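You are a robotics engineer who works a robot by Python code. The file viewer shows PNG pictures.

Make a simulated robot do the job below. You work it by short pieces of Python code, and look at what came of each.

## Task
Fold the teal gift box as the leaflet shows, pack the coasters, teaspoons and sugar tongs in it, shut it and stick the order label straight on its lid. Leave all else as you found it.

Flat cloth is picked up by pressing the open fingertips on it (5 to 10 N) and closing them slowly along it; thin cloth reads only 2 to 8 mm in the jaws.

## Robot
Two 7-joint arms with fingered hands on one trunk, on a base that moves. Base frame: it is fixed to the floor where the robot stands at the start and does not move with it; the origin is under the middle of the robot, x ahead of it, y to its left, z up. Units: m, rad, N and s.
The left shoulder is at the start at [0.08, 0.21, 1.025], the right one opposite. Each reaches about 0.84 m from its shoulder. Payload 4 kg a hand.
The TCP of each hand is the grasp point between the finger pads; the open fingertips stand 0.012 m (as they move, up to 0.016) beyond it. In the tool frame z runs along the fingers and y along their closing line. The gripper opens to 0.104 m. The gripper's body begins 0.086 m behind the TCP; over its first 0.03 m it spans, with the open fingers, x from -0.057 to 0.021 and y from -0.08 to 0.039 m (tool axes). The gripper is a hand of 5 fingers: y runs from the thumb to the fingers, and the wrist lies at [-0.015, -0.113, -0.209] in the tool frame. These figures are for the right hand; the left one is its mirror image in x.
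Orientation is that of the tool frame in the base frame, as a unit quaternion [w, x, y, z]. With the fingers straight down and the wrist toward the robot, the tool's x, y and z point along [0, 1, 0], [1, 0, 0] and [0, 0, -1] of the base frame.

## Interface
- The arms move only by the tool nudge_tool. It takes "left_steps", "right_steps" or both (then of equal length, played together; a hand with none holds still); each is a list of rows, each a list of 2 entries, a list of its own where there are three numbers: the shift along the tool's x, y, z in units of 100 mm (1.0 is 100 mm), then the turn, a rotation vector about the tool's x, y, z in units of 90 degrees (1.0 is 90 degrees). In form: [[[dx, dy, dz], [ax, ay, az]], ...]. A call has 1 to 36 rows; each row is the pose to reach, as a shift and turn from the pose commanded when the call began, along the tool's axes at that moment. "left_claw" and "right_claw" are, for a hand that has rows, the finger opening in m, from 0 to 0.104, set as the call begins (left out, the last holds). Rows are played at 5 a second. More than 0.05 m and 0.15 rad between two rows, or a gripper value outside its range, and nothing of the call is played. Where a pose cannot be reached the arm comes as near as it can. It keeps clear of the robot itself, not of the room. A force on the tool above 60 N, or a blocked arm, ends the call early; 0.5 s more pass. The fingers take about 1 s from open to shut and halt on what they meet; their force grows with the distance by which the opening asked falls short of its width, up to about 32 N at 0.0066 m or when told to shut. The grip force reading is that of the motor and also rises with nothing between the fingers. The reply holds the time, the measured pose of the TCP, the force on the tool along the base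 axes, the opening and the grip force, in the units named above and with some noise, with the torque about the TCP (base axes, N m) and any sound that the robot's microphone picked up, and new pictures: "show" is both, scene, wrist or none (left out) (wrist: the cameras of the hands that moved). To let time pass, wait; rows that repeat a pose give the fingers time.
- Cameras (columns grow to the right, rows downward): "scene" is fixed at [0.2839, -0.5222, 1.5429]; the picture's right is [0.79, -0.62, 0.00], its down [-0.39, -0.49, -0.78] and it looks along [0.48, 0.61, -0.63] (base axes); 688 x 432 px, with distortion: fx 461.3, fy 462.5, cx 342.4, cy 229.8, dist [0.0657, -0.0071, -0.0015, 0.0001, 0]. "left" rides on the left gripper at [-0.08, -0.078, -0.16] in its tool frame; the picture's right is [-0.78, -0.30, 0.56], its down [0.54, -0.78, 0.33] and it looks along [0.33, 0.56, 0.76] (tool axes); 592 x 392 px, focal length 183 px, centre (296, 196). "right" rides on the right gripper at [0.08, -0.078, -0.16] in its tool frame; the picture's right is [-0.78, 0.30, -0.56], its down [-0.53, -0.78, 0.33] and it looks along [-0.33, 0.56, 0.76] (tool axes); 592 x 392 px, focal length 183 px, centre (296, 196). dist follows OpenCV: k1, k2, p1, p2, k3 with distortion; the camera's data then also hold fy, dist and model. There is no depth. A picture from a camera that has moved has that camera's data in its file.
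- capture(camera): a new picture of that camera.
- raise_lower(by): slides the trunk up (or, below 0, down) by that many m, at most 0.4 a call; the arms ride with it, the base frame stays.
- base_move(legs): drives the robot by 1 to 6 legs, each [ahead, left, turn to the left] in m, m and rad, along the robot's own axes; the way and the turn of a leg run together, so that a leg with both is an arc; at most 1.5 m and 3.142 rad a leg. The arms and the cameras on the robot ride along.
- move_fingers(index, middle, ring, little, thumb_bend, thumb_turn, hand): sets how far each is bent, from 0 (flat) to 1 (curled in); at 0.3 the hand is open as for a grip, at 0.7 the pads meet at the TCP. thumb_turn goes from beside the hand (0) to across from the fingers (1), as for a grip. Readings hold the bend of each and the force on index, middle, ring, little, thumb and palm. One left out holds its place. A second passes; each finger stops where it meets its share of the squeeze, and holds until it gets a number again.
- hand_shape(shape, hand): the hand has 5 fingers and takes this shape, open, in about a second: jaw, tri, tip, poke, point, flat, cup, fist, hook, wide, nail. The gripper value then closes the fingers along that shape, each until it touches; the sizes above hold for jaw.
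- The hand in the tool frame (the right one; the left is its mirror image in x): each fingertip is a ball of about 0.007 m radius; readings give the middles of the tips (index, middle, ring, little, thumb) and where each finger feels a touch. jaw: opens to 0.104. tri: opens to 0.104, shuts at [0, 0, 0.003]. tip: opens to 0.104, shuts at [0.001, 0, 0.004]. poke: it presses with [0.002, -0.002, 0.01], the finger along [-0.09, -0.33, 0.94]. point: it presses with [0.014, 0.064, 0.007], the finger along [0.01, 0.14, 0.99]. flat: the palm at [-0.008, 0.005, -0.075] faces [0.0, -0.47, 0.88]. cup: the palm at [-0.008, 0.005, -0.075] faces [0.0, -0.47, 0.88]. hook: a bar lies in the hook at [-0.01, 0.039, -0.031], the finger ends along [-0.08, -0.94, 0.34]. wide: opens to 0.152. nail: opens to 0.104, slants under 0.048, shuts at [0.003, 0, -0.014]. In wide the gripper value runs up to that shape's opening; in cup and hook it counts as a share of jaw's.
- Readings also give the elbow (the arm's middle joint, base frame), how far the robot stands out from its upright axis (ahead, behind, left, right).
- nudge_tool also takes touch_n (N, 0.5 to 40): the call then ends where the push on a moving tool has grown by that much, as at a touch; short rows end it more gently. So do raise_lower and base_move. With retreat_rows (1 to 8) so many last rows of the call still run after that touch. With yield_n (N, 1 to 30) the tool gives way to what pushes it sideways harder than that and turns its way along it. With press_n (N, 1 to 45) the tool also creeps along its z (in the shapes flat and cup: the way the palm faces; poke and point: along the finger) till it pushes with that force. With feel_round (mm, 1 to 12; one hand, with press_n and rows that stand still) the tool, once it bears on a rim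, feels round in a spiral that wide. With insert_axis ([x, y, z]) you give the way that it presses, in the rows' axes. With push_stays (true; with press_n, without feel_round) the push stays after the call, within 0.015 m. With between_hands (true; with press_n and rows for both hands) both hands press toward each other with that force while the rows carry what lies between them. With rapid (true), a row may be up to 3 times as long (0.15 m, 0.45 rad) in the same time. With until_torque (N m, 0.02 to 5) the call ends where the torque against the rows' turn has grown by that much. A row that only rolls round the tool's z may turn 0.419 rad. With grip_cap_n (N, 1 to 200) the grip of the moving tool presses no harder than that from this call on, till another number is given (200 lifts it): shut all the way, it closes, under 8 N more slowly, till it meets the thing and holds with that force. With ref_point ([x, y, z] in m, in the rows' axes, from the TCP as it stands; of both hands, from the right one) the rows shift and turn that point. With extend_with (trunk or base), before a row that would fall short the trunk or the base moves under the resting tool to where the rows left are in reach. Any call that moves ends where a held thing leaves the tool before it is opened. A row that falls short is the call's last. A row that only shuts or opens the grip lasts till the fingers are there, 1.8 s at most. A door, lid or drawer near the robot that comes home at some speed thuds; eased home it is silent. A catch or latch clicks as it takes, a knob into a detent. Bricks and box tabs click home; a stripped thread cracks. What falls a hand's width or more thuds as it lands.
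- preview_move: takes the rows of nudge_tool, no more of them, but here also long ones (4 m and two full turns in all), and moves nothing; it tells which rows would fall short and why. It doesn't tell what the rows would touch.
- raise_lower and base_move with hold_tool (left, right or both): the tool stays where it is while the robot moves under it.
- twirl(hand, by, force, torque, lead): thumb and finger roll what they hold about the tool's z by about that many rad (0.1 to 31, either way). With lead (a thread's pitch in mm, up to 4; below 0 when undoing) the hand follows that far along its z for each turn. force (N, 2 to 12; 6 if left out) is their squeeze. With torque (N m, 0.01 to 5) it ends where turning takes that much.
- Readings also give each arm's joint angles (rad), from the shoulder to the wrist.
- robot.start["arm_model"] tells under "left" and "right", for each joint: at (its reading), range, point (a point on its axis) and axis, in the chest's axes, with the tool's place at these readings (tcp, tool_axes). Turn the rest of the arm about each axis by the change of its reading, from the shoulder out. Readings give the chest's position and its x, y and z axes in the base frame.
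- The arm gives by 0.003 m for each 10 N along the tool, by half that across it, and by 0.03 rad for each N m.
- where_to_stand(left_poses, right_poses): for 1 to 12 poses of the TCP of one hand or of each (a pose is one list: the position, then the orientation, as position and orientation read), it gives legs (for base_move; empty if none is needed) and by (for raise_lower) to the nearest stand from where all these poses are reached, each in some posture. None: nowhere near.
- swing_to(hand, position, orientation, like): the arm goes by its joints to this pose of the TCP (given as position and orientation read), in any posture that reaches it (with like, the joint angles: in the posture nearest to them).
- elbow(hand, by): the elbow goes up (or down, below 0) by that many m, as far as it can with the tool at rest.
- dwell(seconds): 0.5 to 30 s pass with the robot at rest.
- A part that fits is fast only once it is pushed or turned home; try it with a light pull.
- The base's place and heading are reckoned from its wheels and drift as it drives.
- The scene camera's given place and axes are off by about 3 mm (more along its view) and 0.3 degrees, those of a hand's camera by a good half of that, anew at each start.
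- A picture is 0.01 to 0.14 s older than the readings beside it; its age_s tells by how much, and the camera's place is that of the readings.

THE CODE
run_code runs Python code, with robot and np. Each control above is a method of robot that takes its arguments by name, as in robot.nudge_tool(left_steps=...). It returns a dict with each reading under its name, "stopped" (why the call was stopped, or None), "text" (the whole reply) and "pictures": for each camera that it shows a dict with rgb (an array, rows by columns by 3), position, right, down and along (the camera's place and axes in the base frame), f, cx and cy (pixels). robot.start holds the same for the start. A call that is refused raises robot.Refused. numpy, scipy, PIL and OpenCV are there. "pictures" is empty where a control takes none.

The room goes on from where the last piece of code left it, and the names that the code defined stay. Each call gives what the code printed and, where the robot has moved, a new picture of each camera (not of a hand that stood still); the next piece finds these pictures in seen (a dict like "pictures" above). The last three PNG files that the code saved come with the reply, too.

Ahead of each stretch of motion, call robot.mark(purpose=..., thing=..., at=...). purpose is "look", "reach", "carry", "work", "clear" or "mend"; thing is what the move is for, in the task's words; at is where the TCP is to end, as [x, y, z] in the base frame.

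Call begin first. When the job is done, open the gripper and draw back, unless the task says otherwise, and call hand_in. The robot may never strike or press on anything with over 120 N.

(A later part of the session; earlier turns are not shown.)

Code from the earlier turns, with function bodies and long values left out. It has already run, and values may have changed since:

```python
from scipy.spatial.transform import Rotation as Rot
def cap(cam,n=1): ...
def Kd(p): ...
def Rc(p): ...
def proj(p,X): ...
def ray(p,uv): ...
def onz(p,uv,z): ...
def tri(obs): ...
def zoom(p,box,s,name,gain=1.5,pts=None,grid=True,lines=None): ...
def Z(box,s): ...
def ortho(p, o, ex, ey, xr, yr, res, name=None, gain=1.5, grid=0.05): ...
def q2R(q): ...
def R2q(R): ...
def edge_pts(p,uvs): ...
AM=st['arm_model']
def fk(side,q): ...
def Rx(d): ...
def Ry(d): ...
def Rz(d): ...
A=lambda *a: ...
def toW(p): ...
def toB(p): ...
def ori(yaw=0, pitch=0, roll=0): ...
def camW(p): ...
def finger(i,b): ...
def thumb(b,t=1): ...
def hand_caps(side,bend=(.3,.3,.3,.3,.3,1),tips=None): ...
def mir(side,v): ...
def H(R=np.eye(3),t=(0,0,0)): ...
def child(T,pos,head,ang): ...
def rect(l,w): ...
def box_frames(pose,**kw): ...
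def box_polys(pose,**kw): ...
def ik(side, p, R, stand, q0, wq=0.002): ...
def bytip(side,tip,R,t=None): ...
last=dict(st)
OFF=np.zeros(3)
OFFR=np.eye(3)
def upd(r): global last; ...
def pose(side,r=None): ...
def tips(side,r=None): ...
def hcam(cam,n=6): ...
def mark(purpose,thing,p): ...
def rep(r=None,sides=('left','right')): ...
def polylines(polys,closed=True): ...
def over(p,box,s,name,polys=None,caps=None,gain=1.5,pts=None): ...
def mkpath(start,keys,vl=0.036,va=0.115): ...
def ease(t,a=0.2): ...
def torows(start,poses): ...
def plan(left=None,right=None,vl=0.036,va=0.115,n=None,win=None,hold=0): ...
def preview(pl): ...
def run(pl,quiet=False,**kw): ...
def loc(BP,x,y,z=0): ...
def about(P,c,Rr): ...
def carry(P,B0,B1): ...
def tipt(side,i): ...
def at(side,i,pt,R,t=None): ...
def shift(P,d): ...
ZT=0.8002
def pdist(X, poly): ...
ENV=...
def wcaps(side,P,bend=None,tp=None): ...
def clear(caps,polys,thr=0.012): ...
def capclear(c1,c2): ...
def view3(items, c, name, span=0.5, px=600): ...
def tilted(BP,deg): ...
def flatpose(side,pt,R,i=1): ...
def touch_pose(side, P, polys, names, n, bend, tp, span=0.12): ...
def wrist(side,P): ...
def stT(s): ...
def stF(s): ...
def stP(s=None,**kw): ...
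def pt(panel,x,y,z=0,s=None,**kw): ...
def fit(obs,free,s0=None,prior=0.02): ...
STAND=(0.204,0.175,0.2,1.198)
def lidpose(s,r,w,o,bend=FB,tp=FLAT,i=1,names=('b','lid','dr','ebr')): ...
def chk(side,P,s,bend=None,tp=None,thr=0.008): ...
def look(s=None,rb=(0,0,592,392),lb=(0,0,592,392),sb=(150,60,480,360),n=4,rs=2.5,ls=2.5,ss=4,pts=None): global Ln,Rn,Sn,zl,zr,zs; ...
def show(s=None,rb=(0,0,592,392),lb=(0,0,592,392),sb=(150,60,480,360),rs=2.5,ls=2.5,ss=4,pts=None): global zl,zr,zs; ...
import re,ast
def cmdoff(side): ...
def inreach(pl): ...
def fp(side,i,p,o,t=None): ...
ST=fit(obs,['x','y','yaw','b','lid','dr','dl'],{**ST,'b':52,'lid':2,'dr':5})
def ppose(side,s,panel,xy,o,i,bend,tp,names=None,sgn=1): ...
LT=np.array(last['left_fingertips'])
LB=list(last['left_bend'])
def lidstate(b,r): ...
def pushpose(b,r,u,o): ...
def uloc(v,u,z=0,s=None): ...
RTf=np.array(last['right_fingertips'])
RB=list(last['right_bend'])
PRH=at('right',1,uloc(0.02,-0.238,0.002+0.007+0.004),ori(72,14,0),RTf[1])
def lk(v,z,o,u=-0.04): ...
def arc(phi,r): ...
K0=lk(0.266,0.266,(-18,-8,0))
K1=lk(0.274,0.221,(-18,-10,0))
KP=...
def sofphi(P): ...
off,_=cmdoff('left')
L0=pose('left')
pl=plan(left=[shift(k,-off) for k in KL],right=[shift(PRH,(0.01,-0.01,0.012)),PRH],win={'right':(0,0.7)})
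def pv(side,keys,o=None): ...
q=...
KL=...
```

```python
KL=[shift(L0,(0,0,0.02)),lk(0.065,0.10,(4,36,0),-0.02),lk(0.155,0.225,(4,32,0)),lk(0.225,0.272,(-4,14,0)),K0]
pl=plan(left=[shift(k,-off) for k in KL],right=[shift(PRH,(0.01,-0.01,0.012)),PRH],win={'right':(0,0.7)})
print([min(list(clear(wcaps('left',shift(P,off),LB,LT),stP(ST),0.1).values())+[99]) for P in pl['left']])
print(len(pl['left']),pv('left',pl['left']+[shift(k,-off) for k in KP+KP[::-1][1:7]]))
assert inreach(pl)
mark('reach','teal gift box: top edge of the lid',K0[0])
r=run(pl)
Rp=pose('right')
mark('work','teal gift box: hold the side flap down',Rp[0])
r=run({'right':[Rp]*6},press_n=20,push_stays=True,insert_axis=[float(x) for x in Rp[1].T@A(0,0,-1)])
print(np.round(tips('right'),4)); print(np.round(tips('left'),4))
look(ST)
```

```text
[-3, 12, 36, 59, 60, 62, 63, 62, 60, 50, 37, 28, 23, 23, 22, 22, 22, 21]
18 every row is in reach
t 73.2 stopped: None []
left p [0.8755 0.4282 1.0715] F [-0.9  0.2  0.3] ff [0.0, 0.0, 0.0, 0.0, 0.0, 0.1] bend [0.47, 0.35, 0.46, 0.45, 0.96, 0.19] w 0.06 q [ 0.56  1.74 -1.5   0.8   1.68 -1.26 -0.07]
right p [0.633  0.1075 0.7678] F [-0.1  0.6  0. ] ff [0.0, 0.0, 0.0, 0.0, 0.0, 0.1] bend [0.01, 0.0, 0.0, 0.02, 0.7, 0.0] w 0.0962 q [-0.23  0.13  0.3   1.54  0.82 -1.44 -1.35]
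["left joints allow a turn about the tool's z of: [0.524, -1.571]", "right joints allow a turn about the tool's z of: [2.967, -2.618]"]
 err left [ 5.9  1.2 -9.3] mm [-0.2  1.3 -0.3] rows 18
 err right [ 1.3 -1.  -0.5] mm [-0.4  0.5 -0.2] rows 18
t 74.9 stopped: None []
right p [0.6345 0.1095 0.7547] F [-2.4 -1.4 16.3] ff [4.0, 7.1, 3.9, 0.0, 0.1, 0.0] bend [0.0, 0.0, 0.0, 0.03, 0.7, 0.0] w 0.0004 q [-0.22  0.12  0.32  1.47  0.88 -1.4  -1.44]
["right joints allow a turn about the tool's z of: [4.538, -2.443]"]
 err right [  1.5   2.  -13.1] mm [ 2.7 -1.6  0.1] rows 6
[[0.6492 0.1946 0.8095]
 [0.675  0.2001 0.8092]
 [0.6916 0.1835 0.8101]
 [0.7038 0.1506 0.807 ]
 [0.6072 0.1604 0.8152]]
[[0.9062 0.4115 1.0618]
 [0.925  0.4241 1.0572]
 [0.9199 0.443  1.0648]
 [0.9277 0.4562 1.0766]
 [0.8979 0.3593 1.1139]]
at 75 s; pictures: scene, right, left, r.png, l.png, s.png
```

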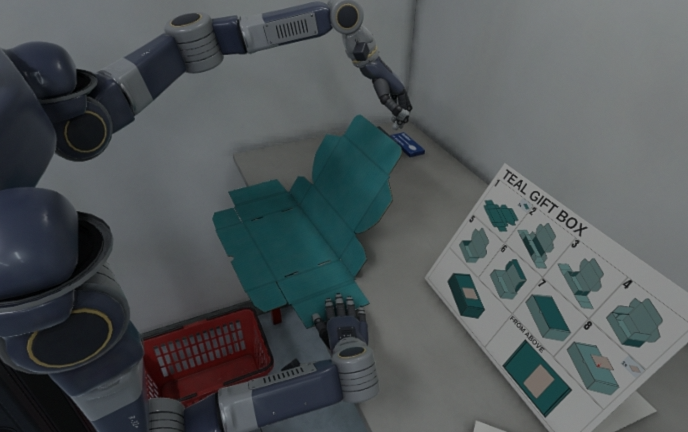

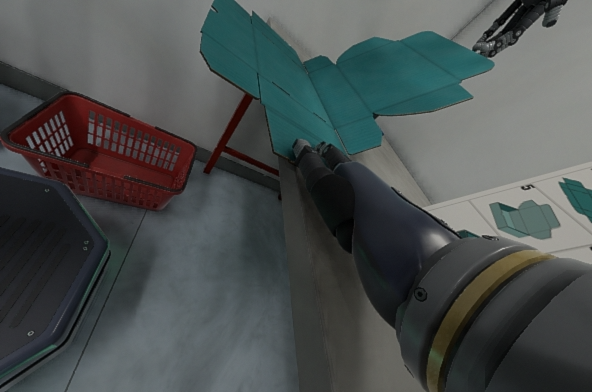

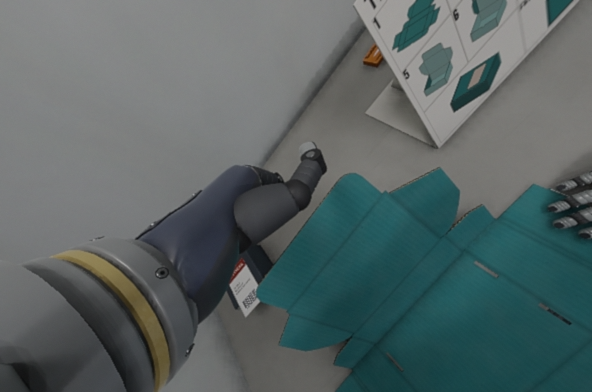

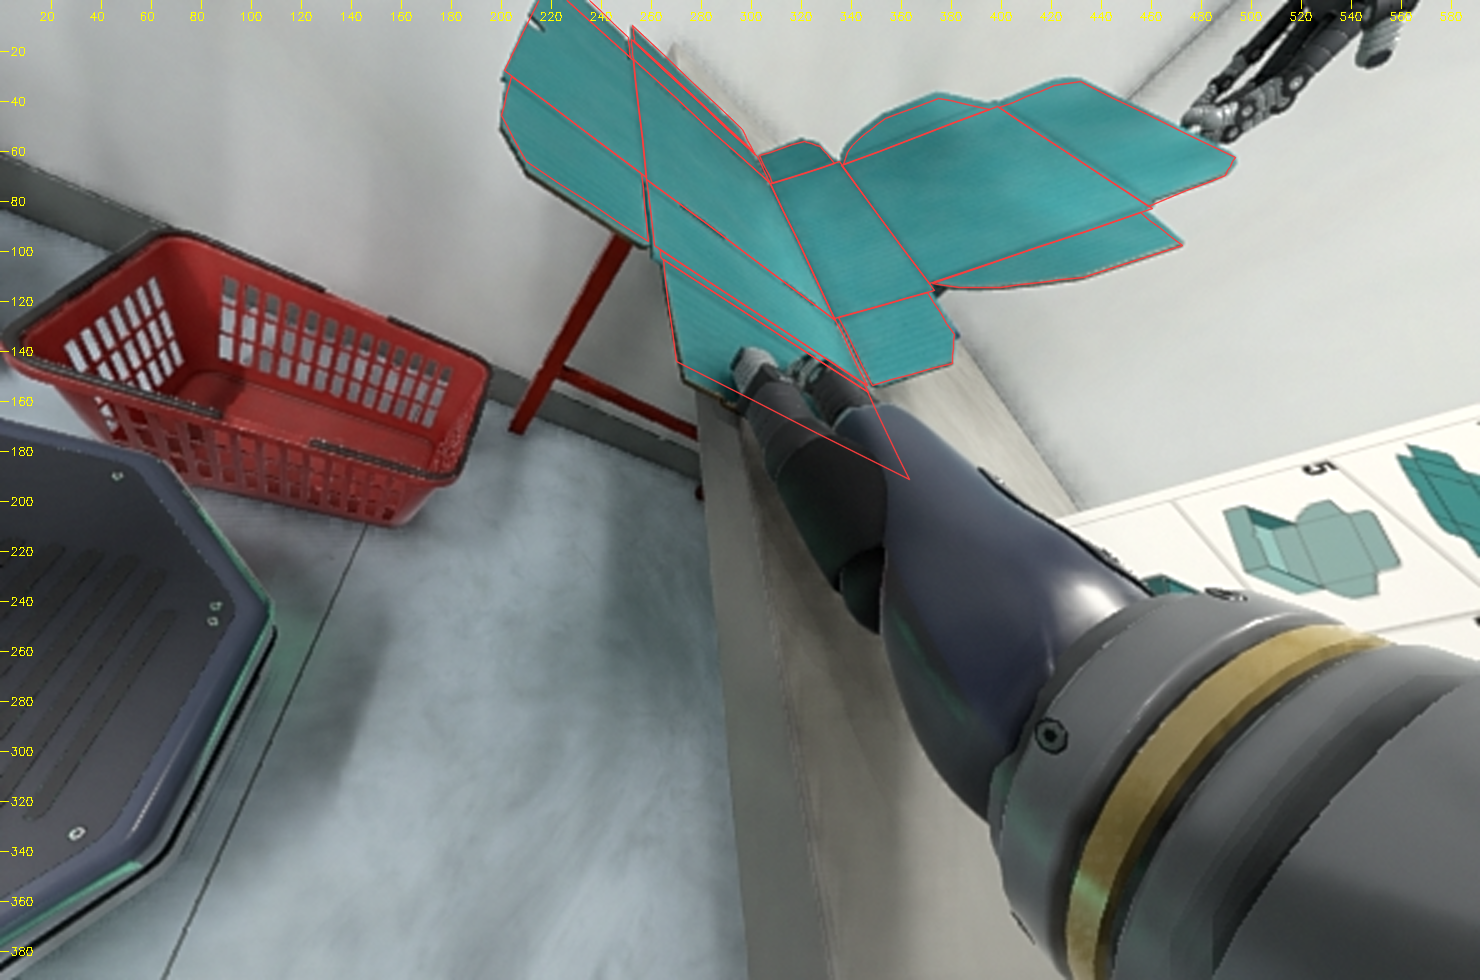

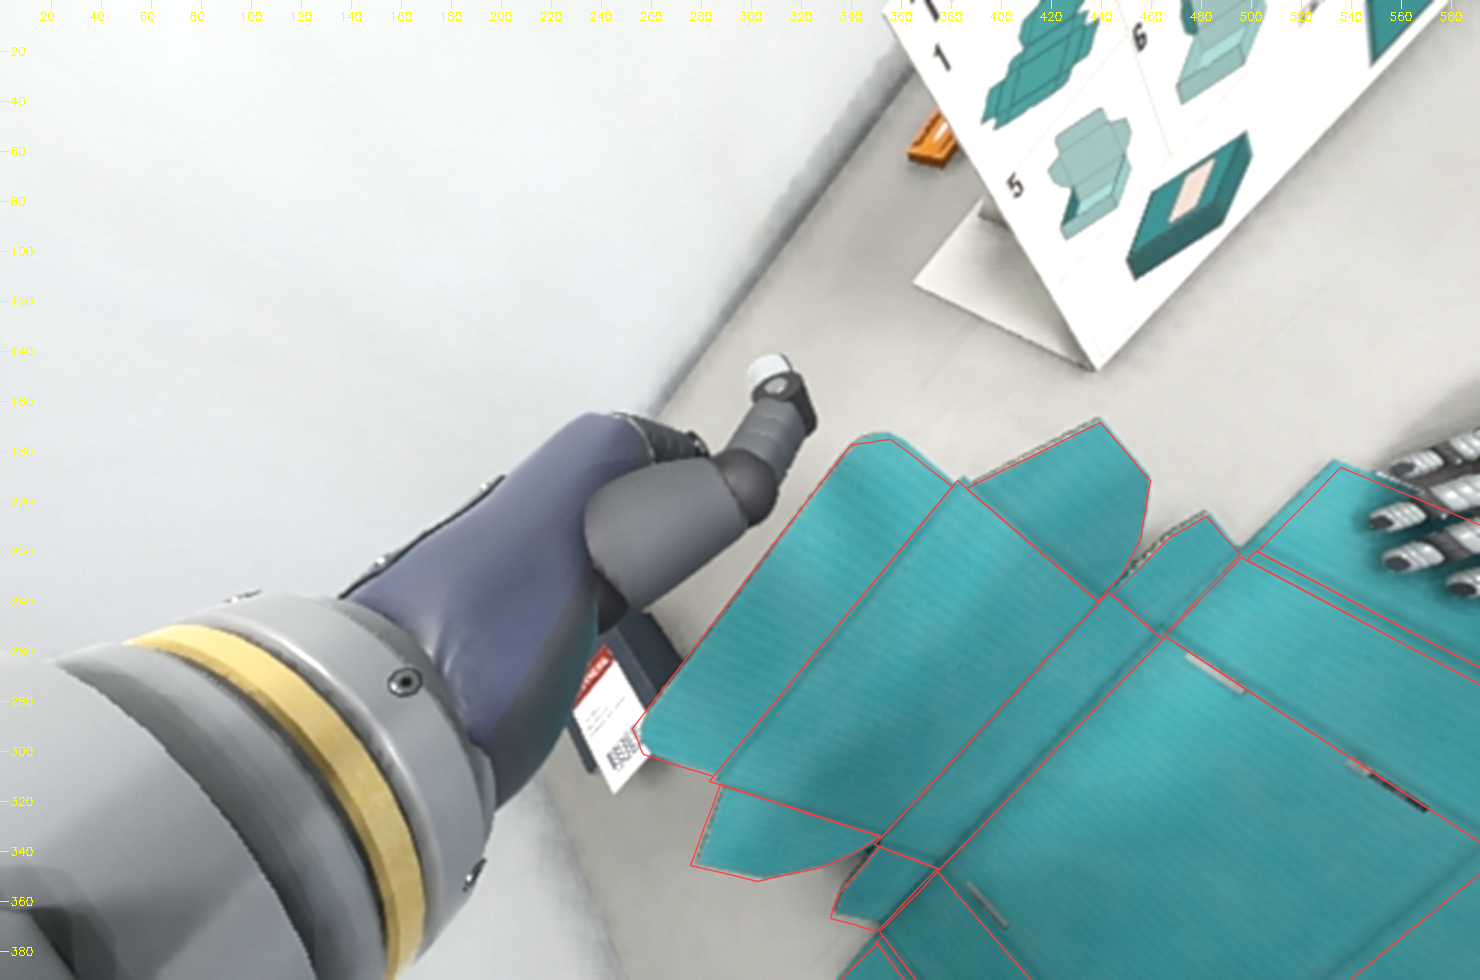

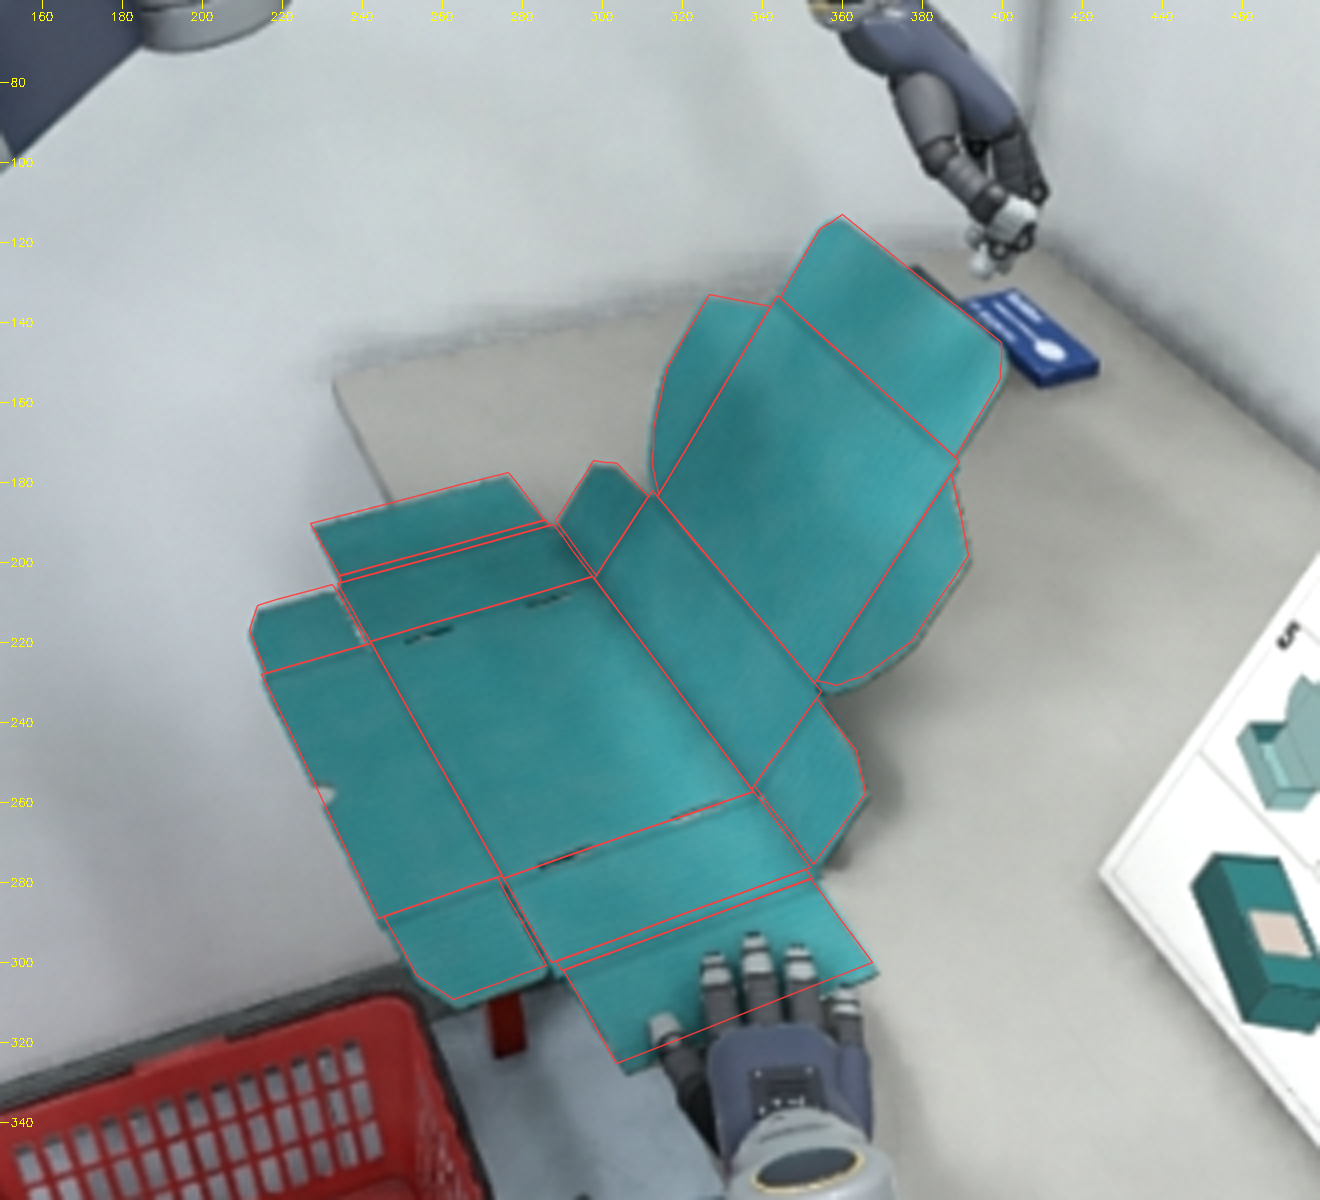

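```python
Lorange=Ln
for uv in [(363,61),(377,66),(376,44),(382,53)]: print(np.round(onz(Ln,uv,ZT+0.01),3))
pl=plan(left=KP,vl=0.028,hold=3)
print(len(pl['left'])); assert inreach(pl)
mark('work','teal gift box: crease the back wall',KP[-1][0])
r=run(pl); rep(r,['right'])
print(np.round(tips('left'),4))
look({**ST,'b':175,'lid':5})
```

```text
[[1.171 0.063 0.81 ]]
[[1.124 0.065 0.81 ]]
[[1.172 0.012 0.81 ]]
[[1.137 0.031 0.81 ]]
30
t 81.4 stopped: None []
left p [0.5946 0.4192 0.8334] F [-10.3   0.   28.1] ff [0.0, 24.3, 4.7, 0.1, 0.1, 0.0] bend [0.48, 0.43, 0.48, 0.46, 0.95, 0.21] w 0.0564 q [ 1.58  1.15 -1.95  1.9   1.35 -0.74 -0.5 ]
["left joints allow a turn about the tool's z of: [3.142, -2.269]"]
 err left [-0.6 -6.4 12.3] mm [-1.2 -2.7 -0.2] rows 30
t 81.4 stopped: None []
right p [0.6337 0.1089 0.7555] F [ 2.8  1.2 18.8] ff [2.9, 13.4, 1.9, 0.6, 0.0, 0.0] bend [0.0, 0.0, 0.0, 0.05, 0.7, 0.0] w 0.096 q [-0.22  0.12  0.32  1.48  0.9  -1.39 -1.43]
["left joints allow a turn about the tool's z of: [3.142, -2.269]"]
[[0.6158 0.3894 0.8307]
 [0.6309 0.395  0.8321]
 [0.6393 0.4123 0.8355]
 [0.6525 0.4211 0.8479]
 [0.5776 0.3566 0.881 ]]
at 81 s; pictures: scene, right, left, r.png, l.png, s.png
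```

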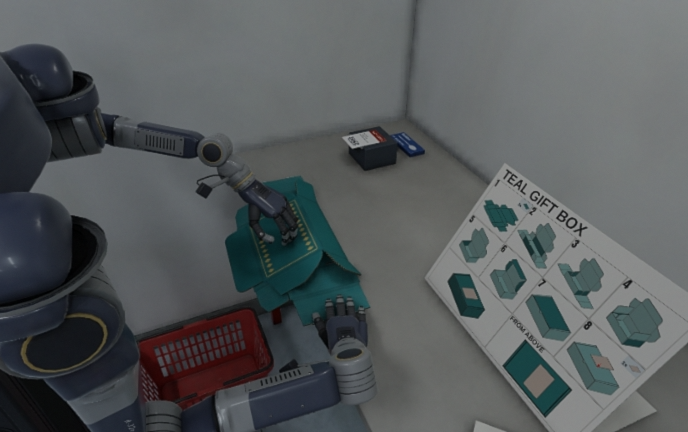

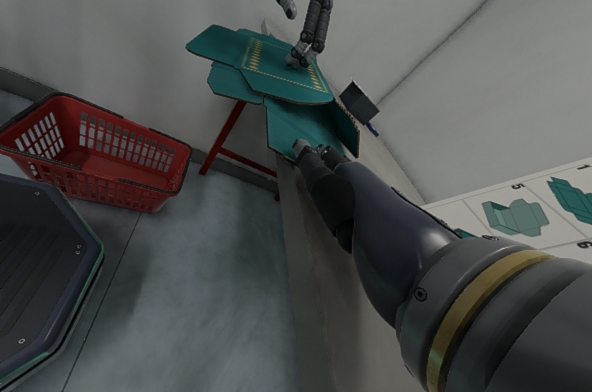

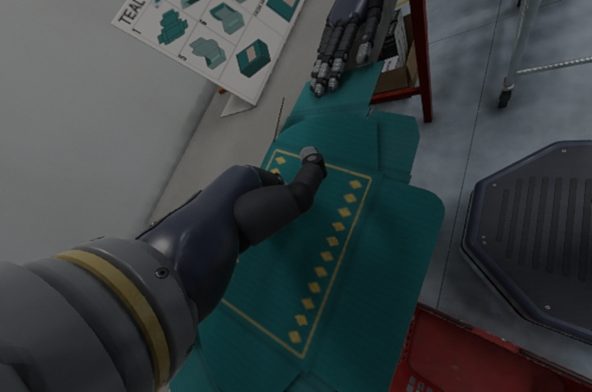

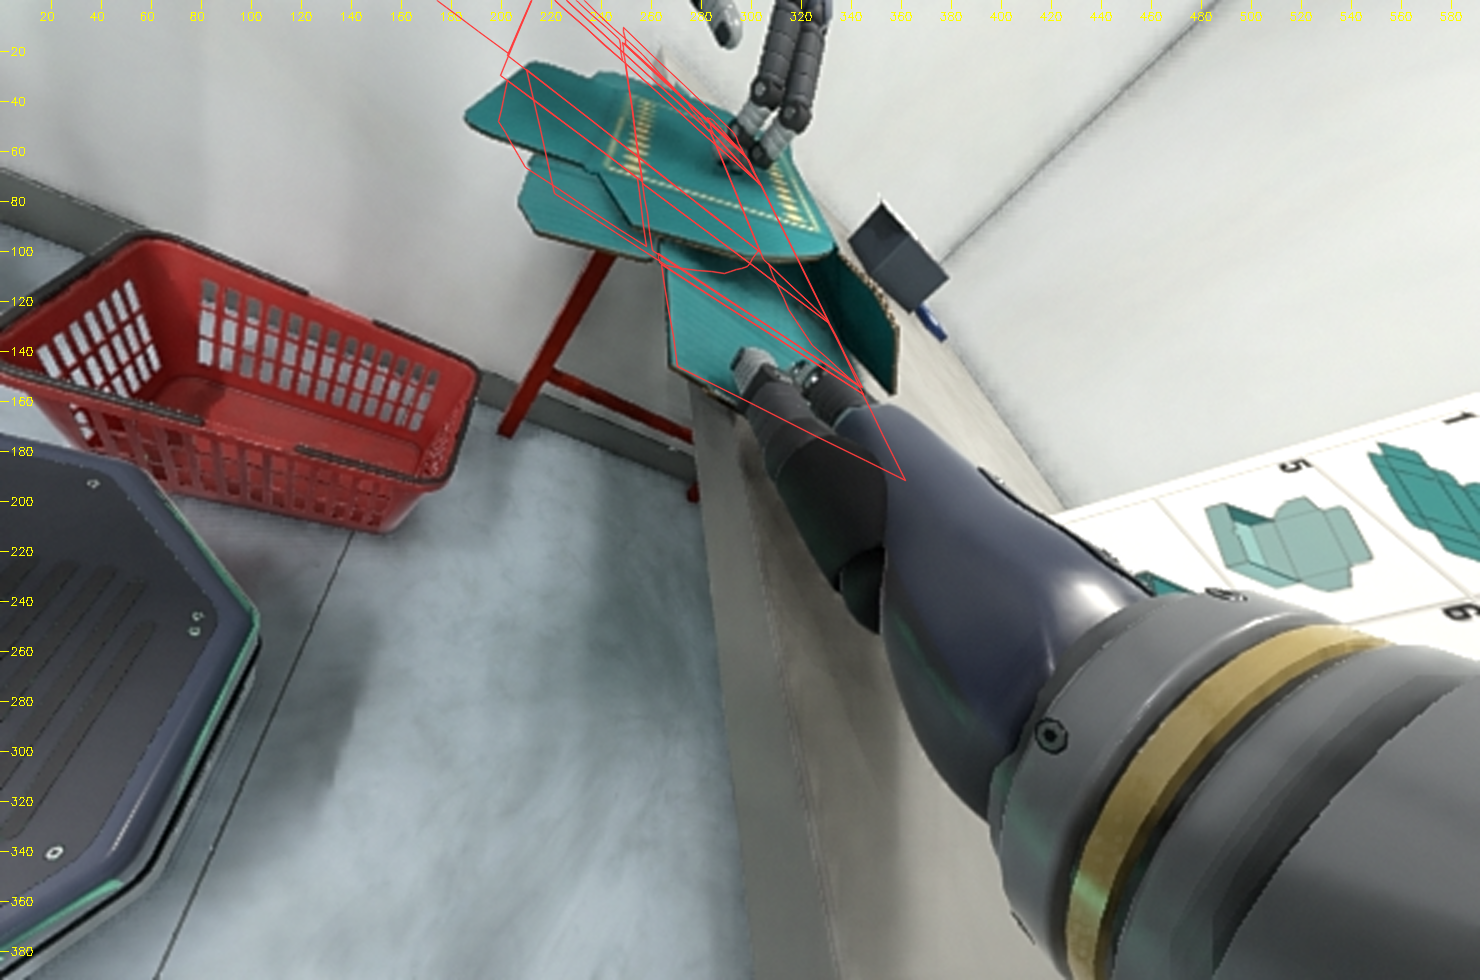

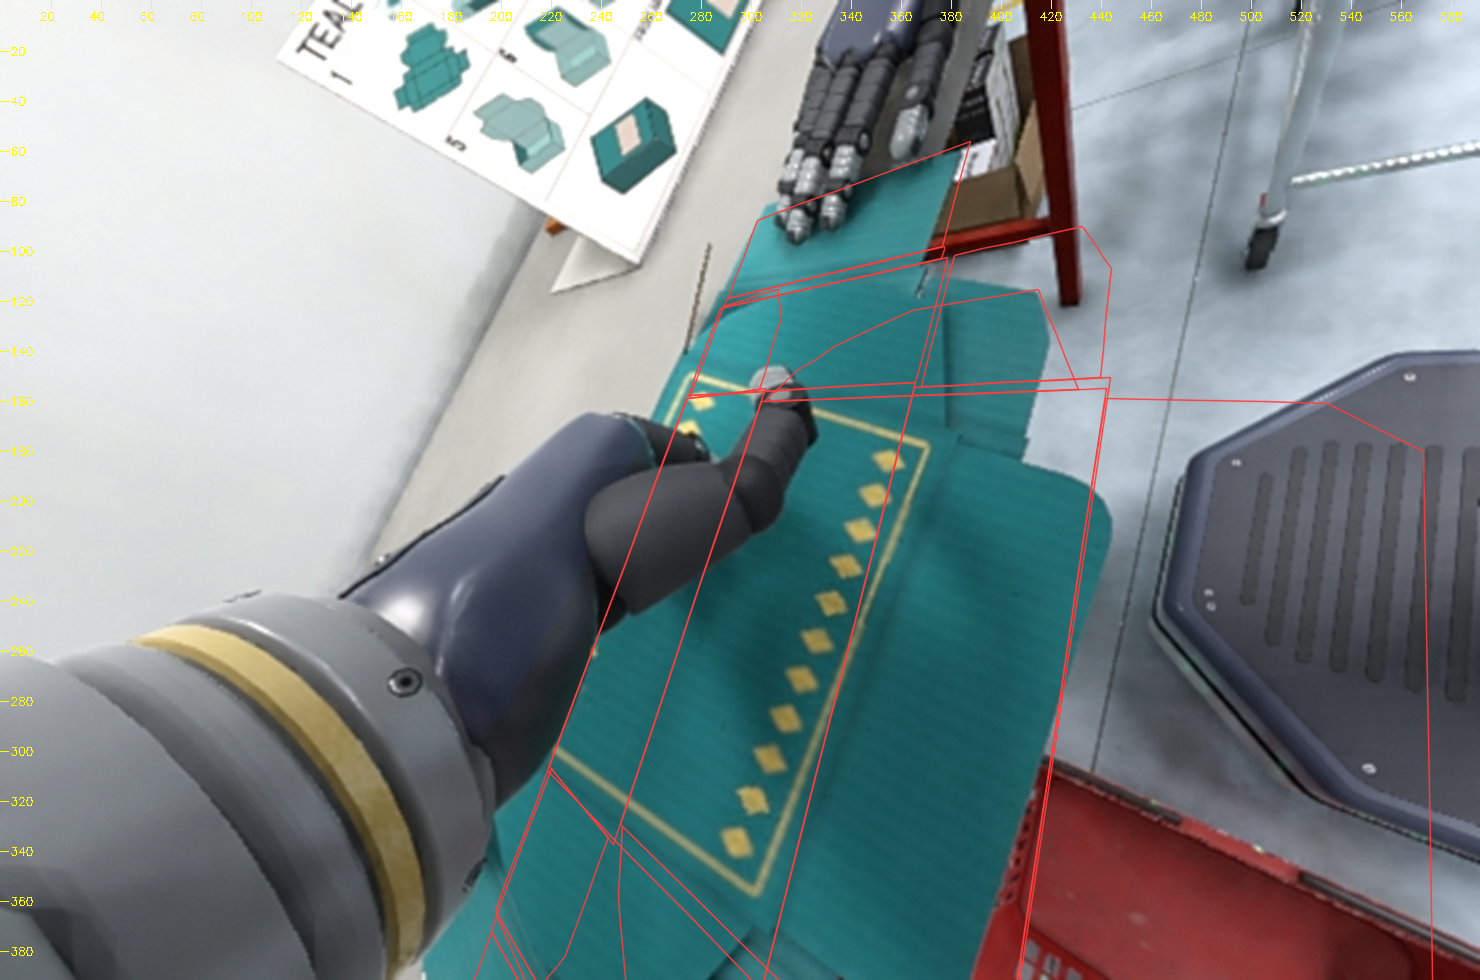

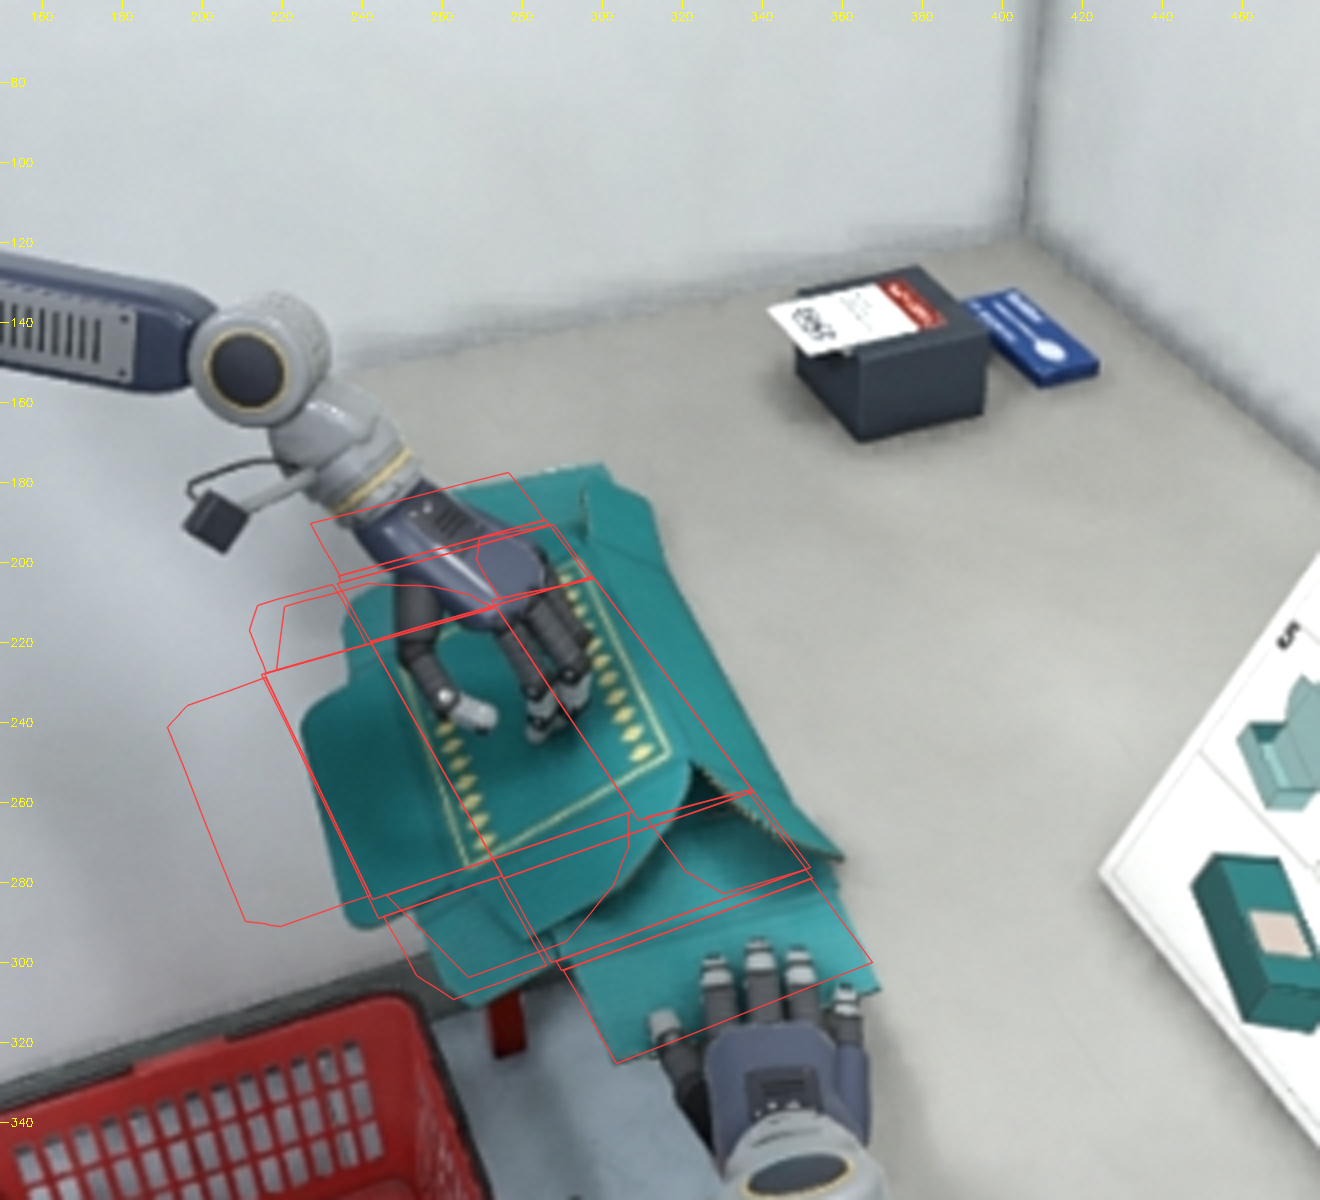

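```python
obs=[(Sn,'il',(0.076,-0.075),(300.5,175.3)),(Sn,'ir',(0.076,0.075),(369.3,307.3)),(Sn,'ebr',(0.075,0.003),(360.5,274.3)),(Sn,'b',(0.074,-0.1205),(322.5,249.5)),
(Sn,'ebl',(0.075,-0.003),(312,184.5)),(Sn,'tuck',(0.066,0.092),(225,240)),(Sn,'tuck',(0.066,-0.092),(236.5,288)),(Sn,'dr',(0.065,0.125),(281,294.5)),
(Rn,'ebr',(0.075,0.003),(358,157)),(Rn,'ebr',(0.075,0.055),(358,131)),(Rn,'b',(0.074,-0.1205),(333,98)),(Rn,'tuck',(0.066,-0.092),(186,45)),(Rn,'tuck',(0.066,0.092),(212,24)),(Rn,'ir',(0.076,-0.075),(267,146)),(Rn,'ir',(0,-0.075),(264,100)),
(Ln,'tuck',(0.066,-0.092),(444,208)),(Ln,'lid',(0.156,-0.112),(384,175)),(Ln,'ebr',(0.075,0.003),(283,97))]
S1=fit(obs,['x','y','yaw','b','lid','tuck','dr','ebr','ebl'],{**ST,'b':130,'lid':60,'yaw':-4})
show(S1,(150,0,450,200),(200,60,500,392),(190,150,400,340),4,3,6,None)
```

```text
{'x': 0.6685, 'y': 0.4266, 'yaw': -4.1, 'b': 141.4, 'lid': 69.3, 'tuck': -27.4, 'dr': -14.0, 'ebr': -10.3, 'ebl': -14.7}
res [ 1.3  1.1  1.8  1.   0.5  0.9  1.5  1.   2.7  1.8  4.3  1.8  3.3  1.3  7.3  4.2  3.7 14. ]
at 81 s; pictures: r.png, l.png, s.png
```

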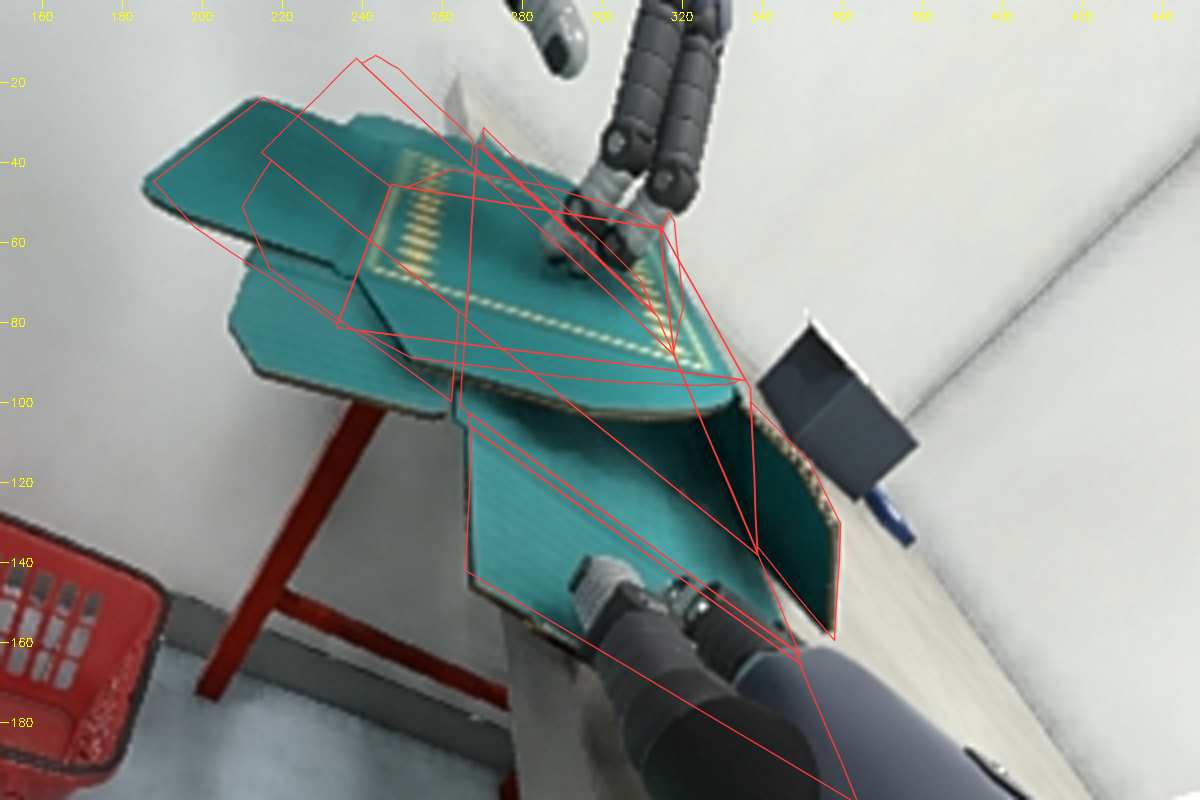

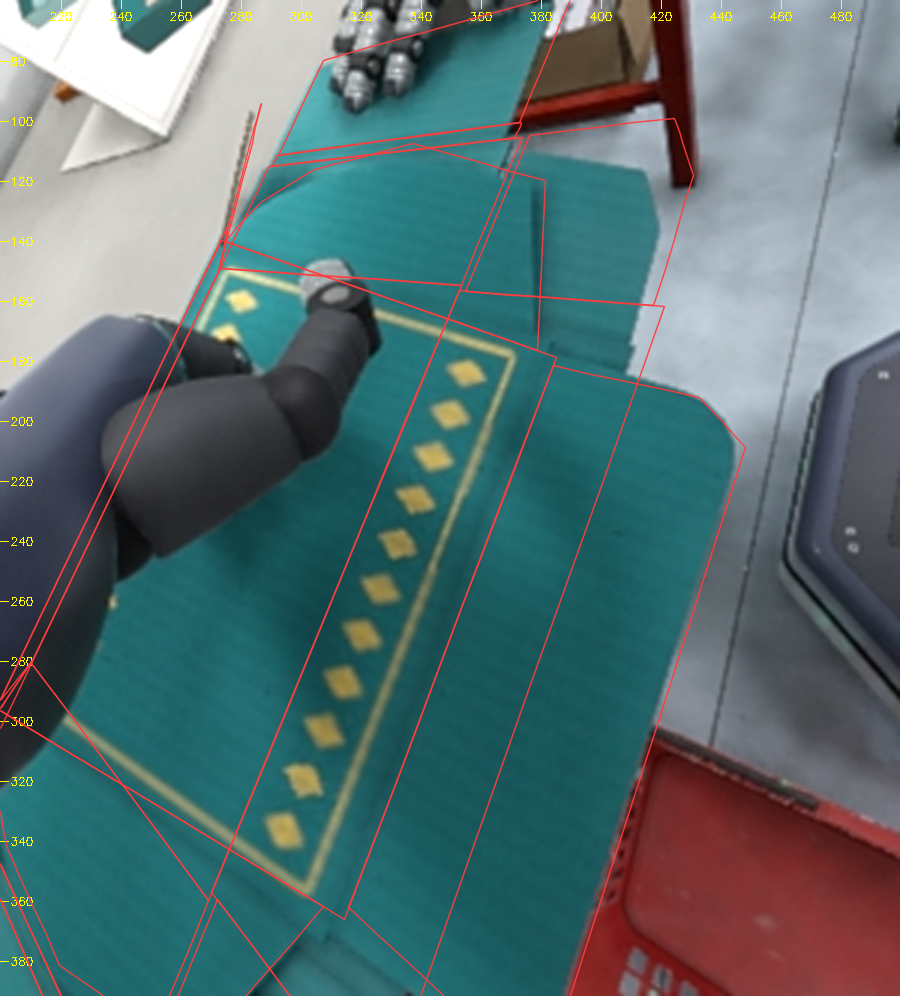

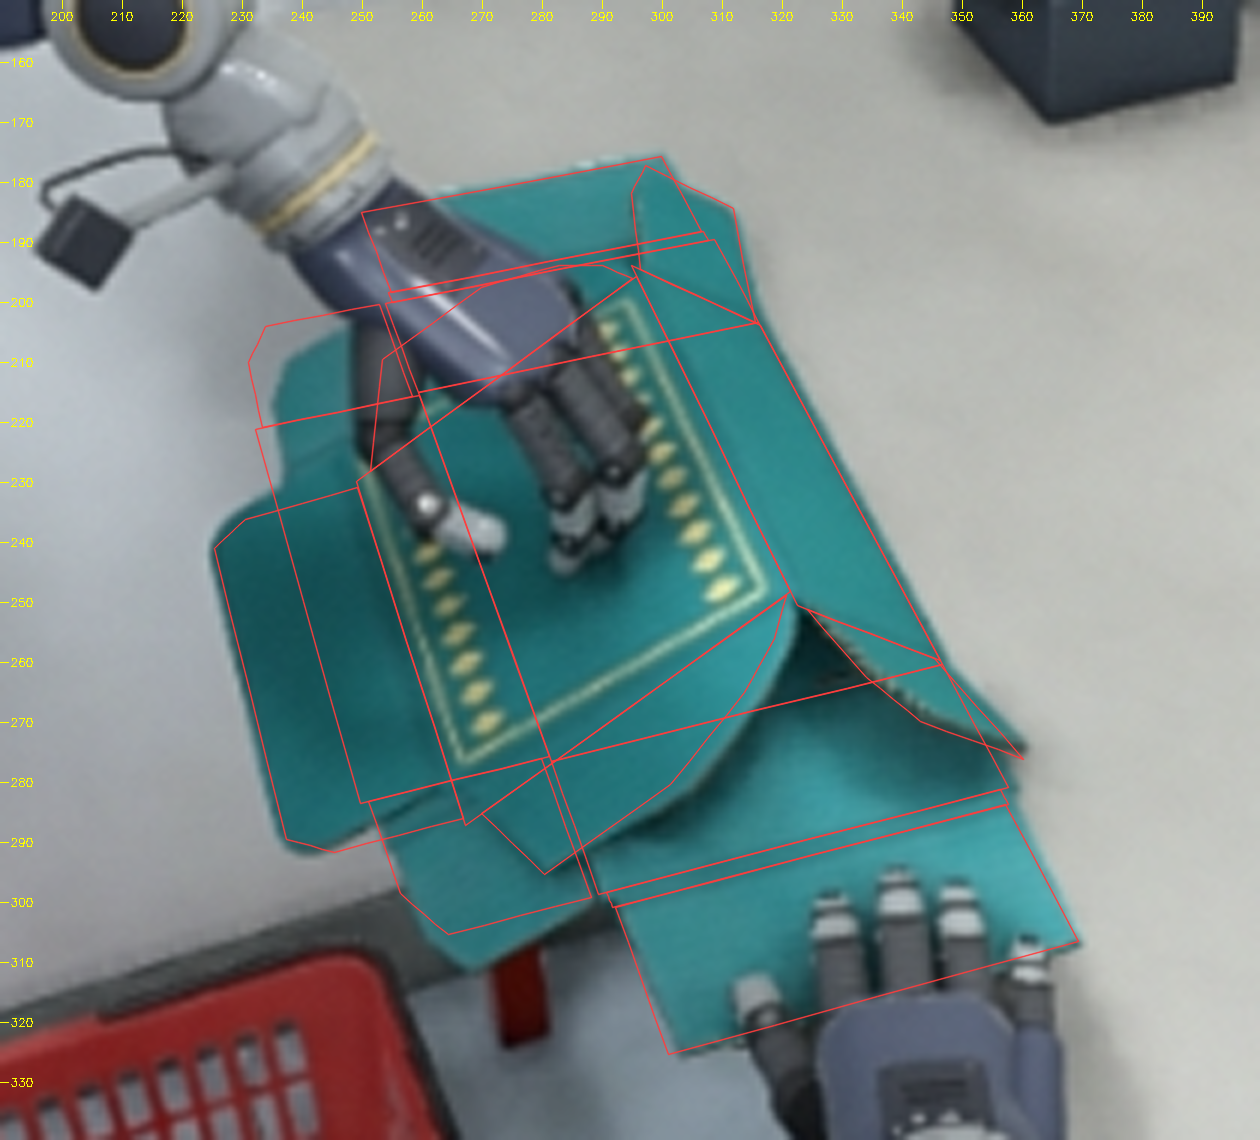

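```python
def plan(left=None,right=None,vl=0.036,va=0.115,n=None,win=None,hold=0,start=None):
    K={s:k for s,k in (('left',left),('right',right)) if k is not None}; win=win or {}; start=start or {}
    S0={s:start.get(s) or pose(s) for s in K}
    Pp={s:mkpath(S0[s],k,vl,va) for s,k in K.items()}
    N=n or max(2,int(np.ceil(max(Pp[s][0]/(win.get(s,(0,1))[1]-win.get(s,(0,1))[0]) for s in K)*1.25)))
    out=Plan(); out.start=S0
    for s in K:
        a,b=win.get(s,(0,1)); ps=[Pp[s][1](float(ease(((i+1)/N-a)/(b-a)))) for i in range(N)]
        out[s]=ps+[ps[-1]]*hold
    return out
class Plan(dict): start={}
def rowsof(pl): return {s+'_steps':torows(getattr(pl,'start',{}).get(s) or pose(s),ps) for s,ps in pl.items()}
def run(pl,quiet=False,**kw):
    r=upd(robot.nudge_tool(**rowsof(pl),**kw))
    if not quiet:
        rep(r,list(pl))
        for s in pl:
            p,R=pose(s); print(' err',s,np.round((p-pl[s][-1][0])*1000,1),'mm',np.round(np.degrees(Rot.from_matrix(R@pl[s][-1][1].T).as_rotvec()),1),'rows',len(pl[s]))
    return r
def inreach(pl):
    r=robot.preview_move(**rowsof(pl)); ok='fall short' not in r['text'] and 'in reach' in r['text']
    if not ok: print([l for l in r['text'].split('\n') if 'fingertips' not in l])
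    return ok
def cmdpose(side):
    r=robot.preview_move(**{side+'_steps':[[[0,0,0],[0,0,0]]]})
    m=re.search(r'base frame\): (\[\[.*\]\])',r['text']); T=toW(np.array(ast.literal_eval(m.group(1))))@OFFR.T+OFF
    t=np.array(last[side+'_fingertips']); Rr=Rot.align_vectors(T-T.mean(0),t-t.mean(0))[0].as_matrix()
    return (T.mean(0)-Rr@t.mean(0),Rr)
Pc=cmdpose('left'); print(np.round(Pc[0],4),np.round(KP[-1][0],4),np.degrees(Rot.from_matrix(Pc[1]@KP[-1][1].T).as_rotvec()))
Pc=KP[-1]; tm=np.array(last['left_fingertips'][1]); Rl=Pc[1]
K=[at('left',1,p,Rl,tm) for p in [(0.636,0.397,0.848),(0.655,0.397,0.860),(0.681,0.397,0.858)]]
pl=plan(left=K,start={'left':Pc},vl=0.02)
assert inreach(pl)
mark('mend','teal gift box: move the press to the back wall',K[-1][0])
r=run(pl); print(np.round(tips('left'),4))
look(S1,(150,0,450,200),(200,60,500,392),(190,150,400,340),4,4,3,6)
```

```text
[0.5973 0.4252 0.8212] [0.5953 0.4255 0.8211] [ 1.295   0.8549 -0.2858]
t 82.9 stopped: None []
left p [0.6444 0.4183 0.8634] F [-2.5  0.5  5.6] ff [0.0, 6.1, 0.1, 0.1, 0.1, 0.1] bend [0.48, 0.38, 0.46, 0.45, 0.98, 0.18] w 0.06 q [ 1.37  1.22 -1.78  1.79  1.43 -0.84 -0.41]
["left joints allow a turn about the tool's z of: [2.793, -1.92]"]
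 err left [-0.3 -2.7  1.9] mm [-0.3 -0.4  0. ] rows 5
[[0.6656 0.3887 0.8594]
 [0.6861 0.3911 0.8587]
 [0.6905 0.4107 0.8637]
 [0.7041 0.4197 0.8759]
 [0.6306 0.3502 0.9135]]
at 83 s; pictures: scene, left, r.png, l.png, s.png
```

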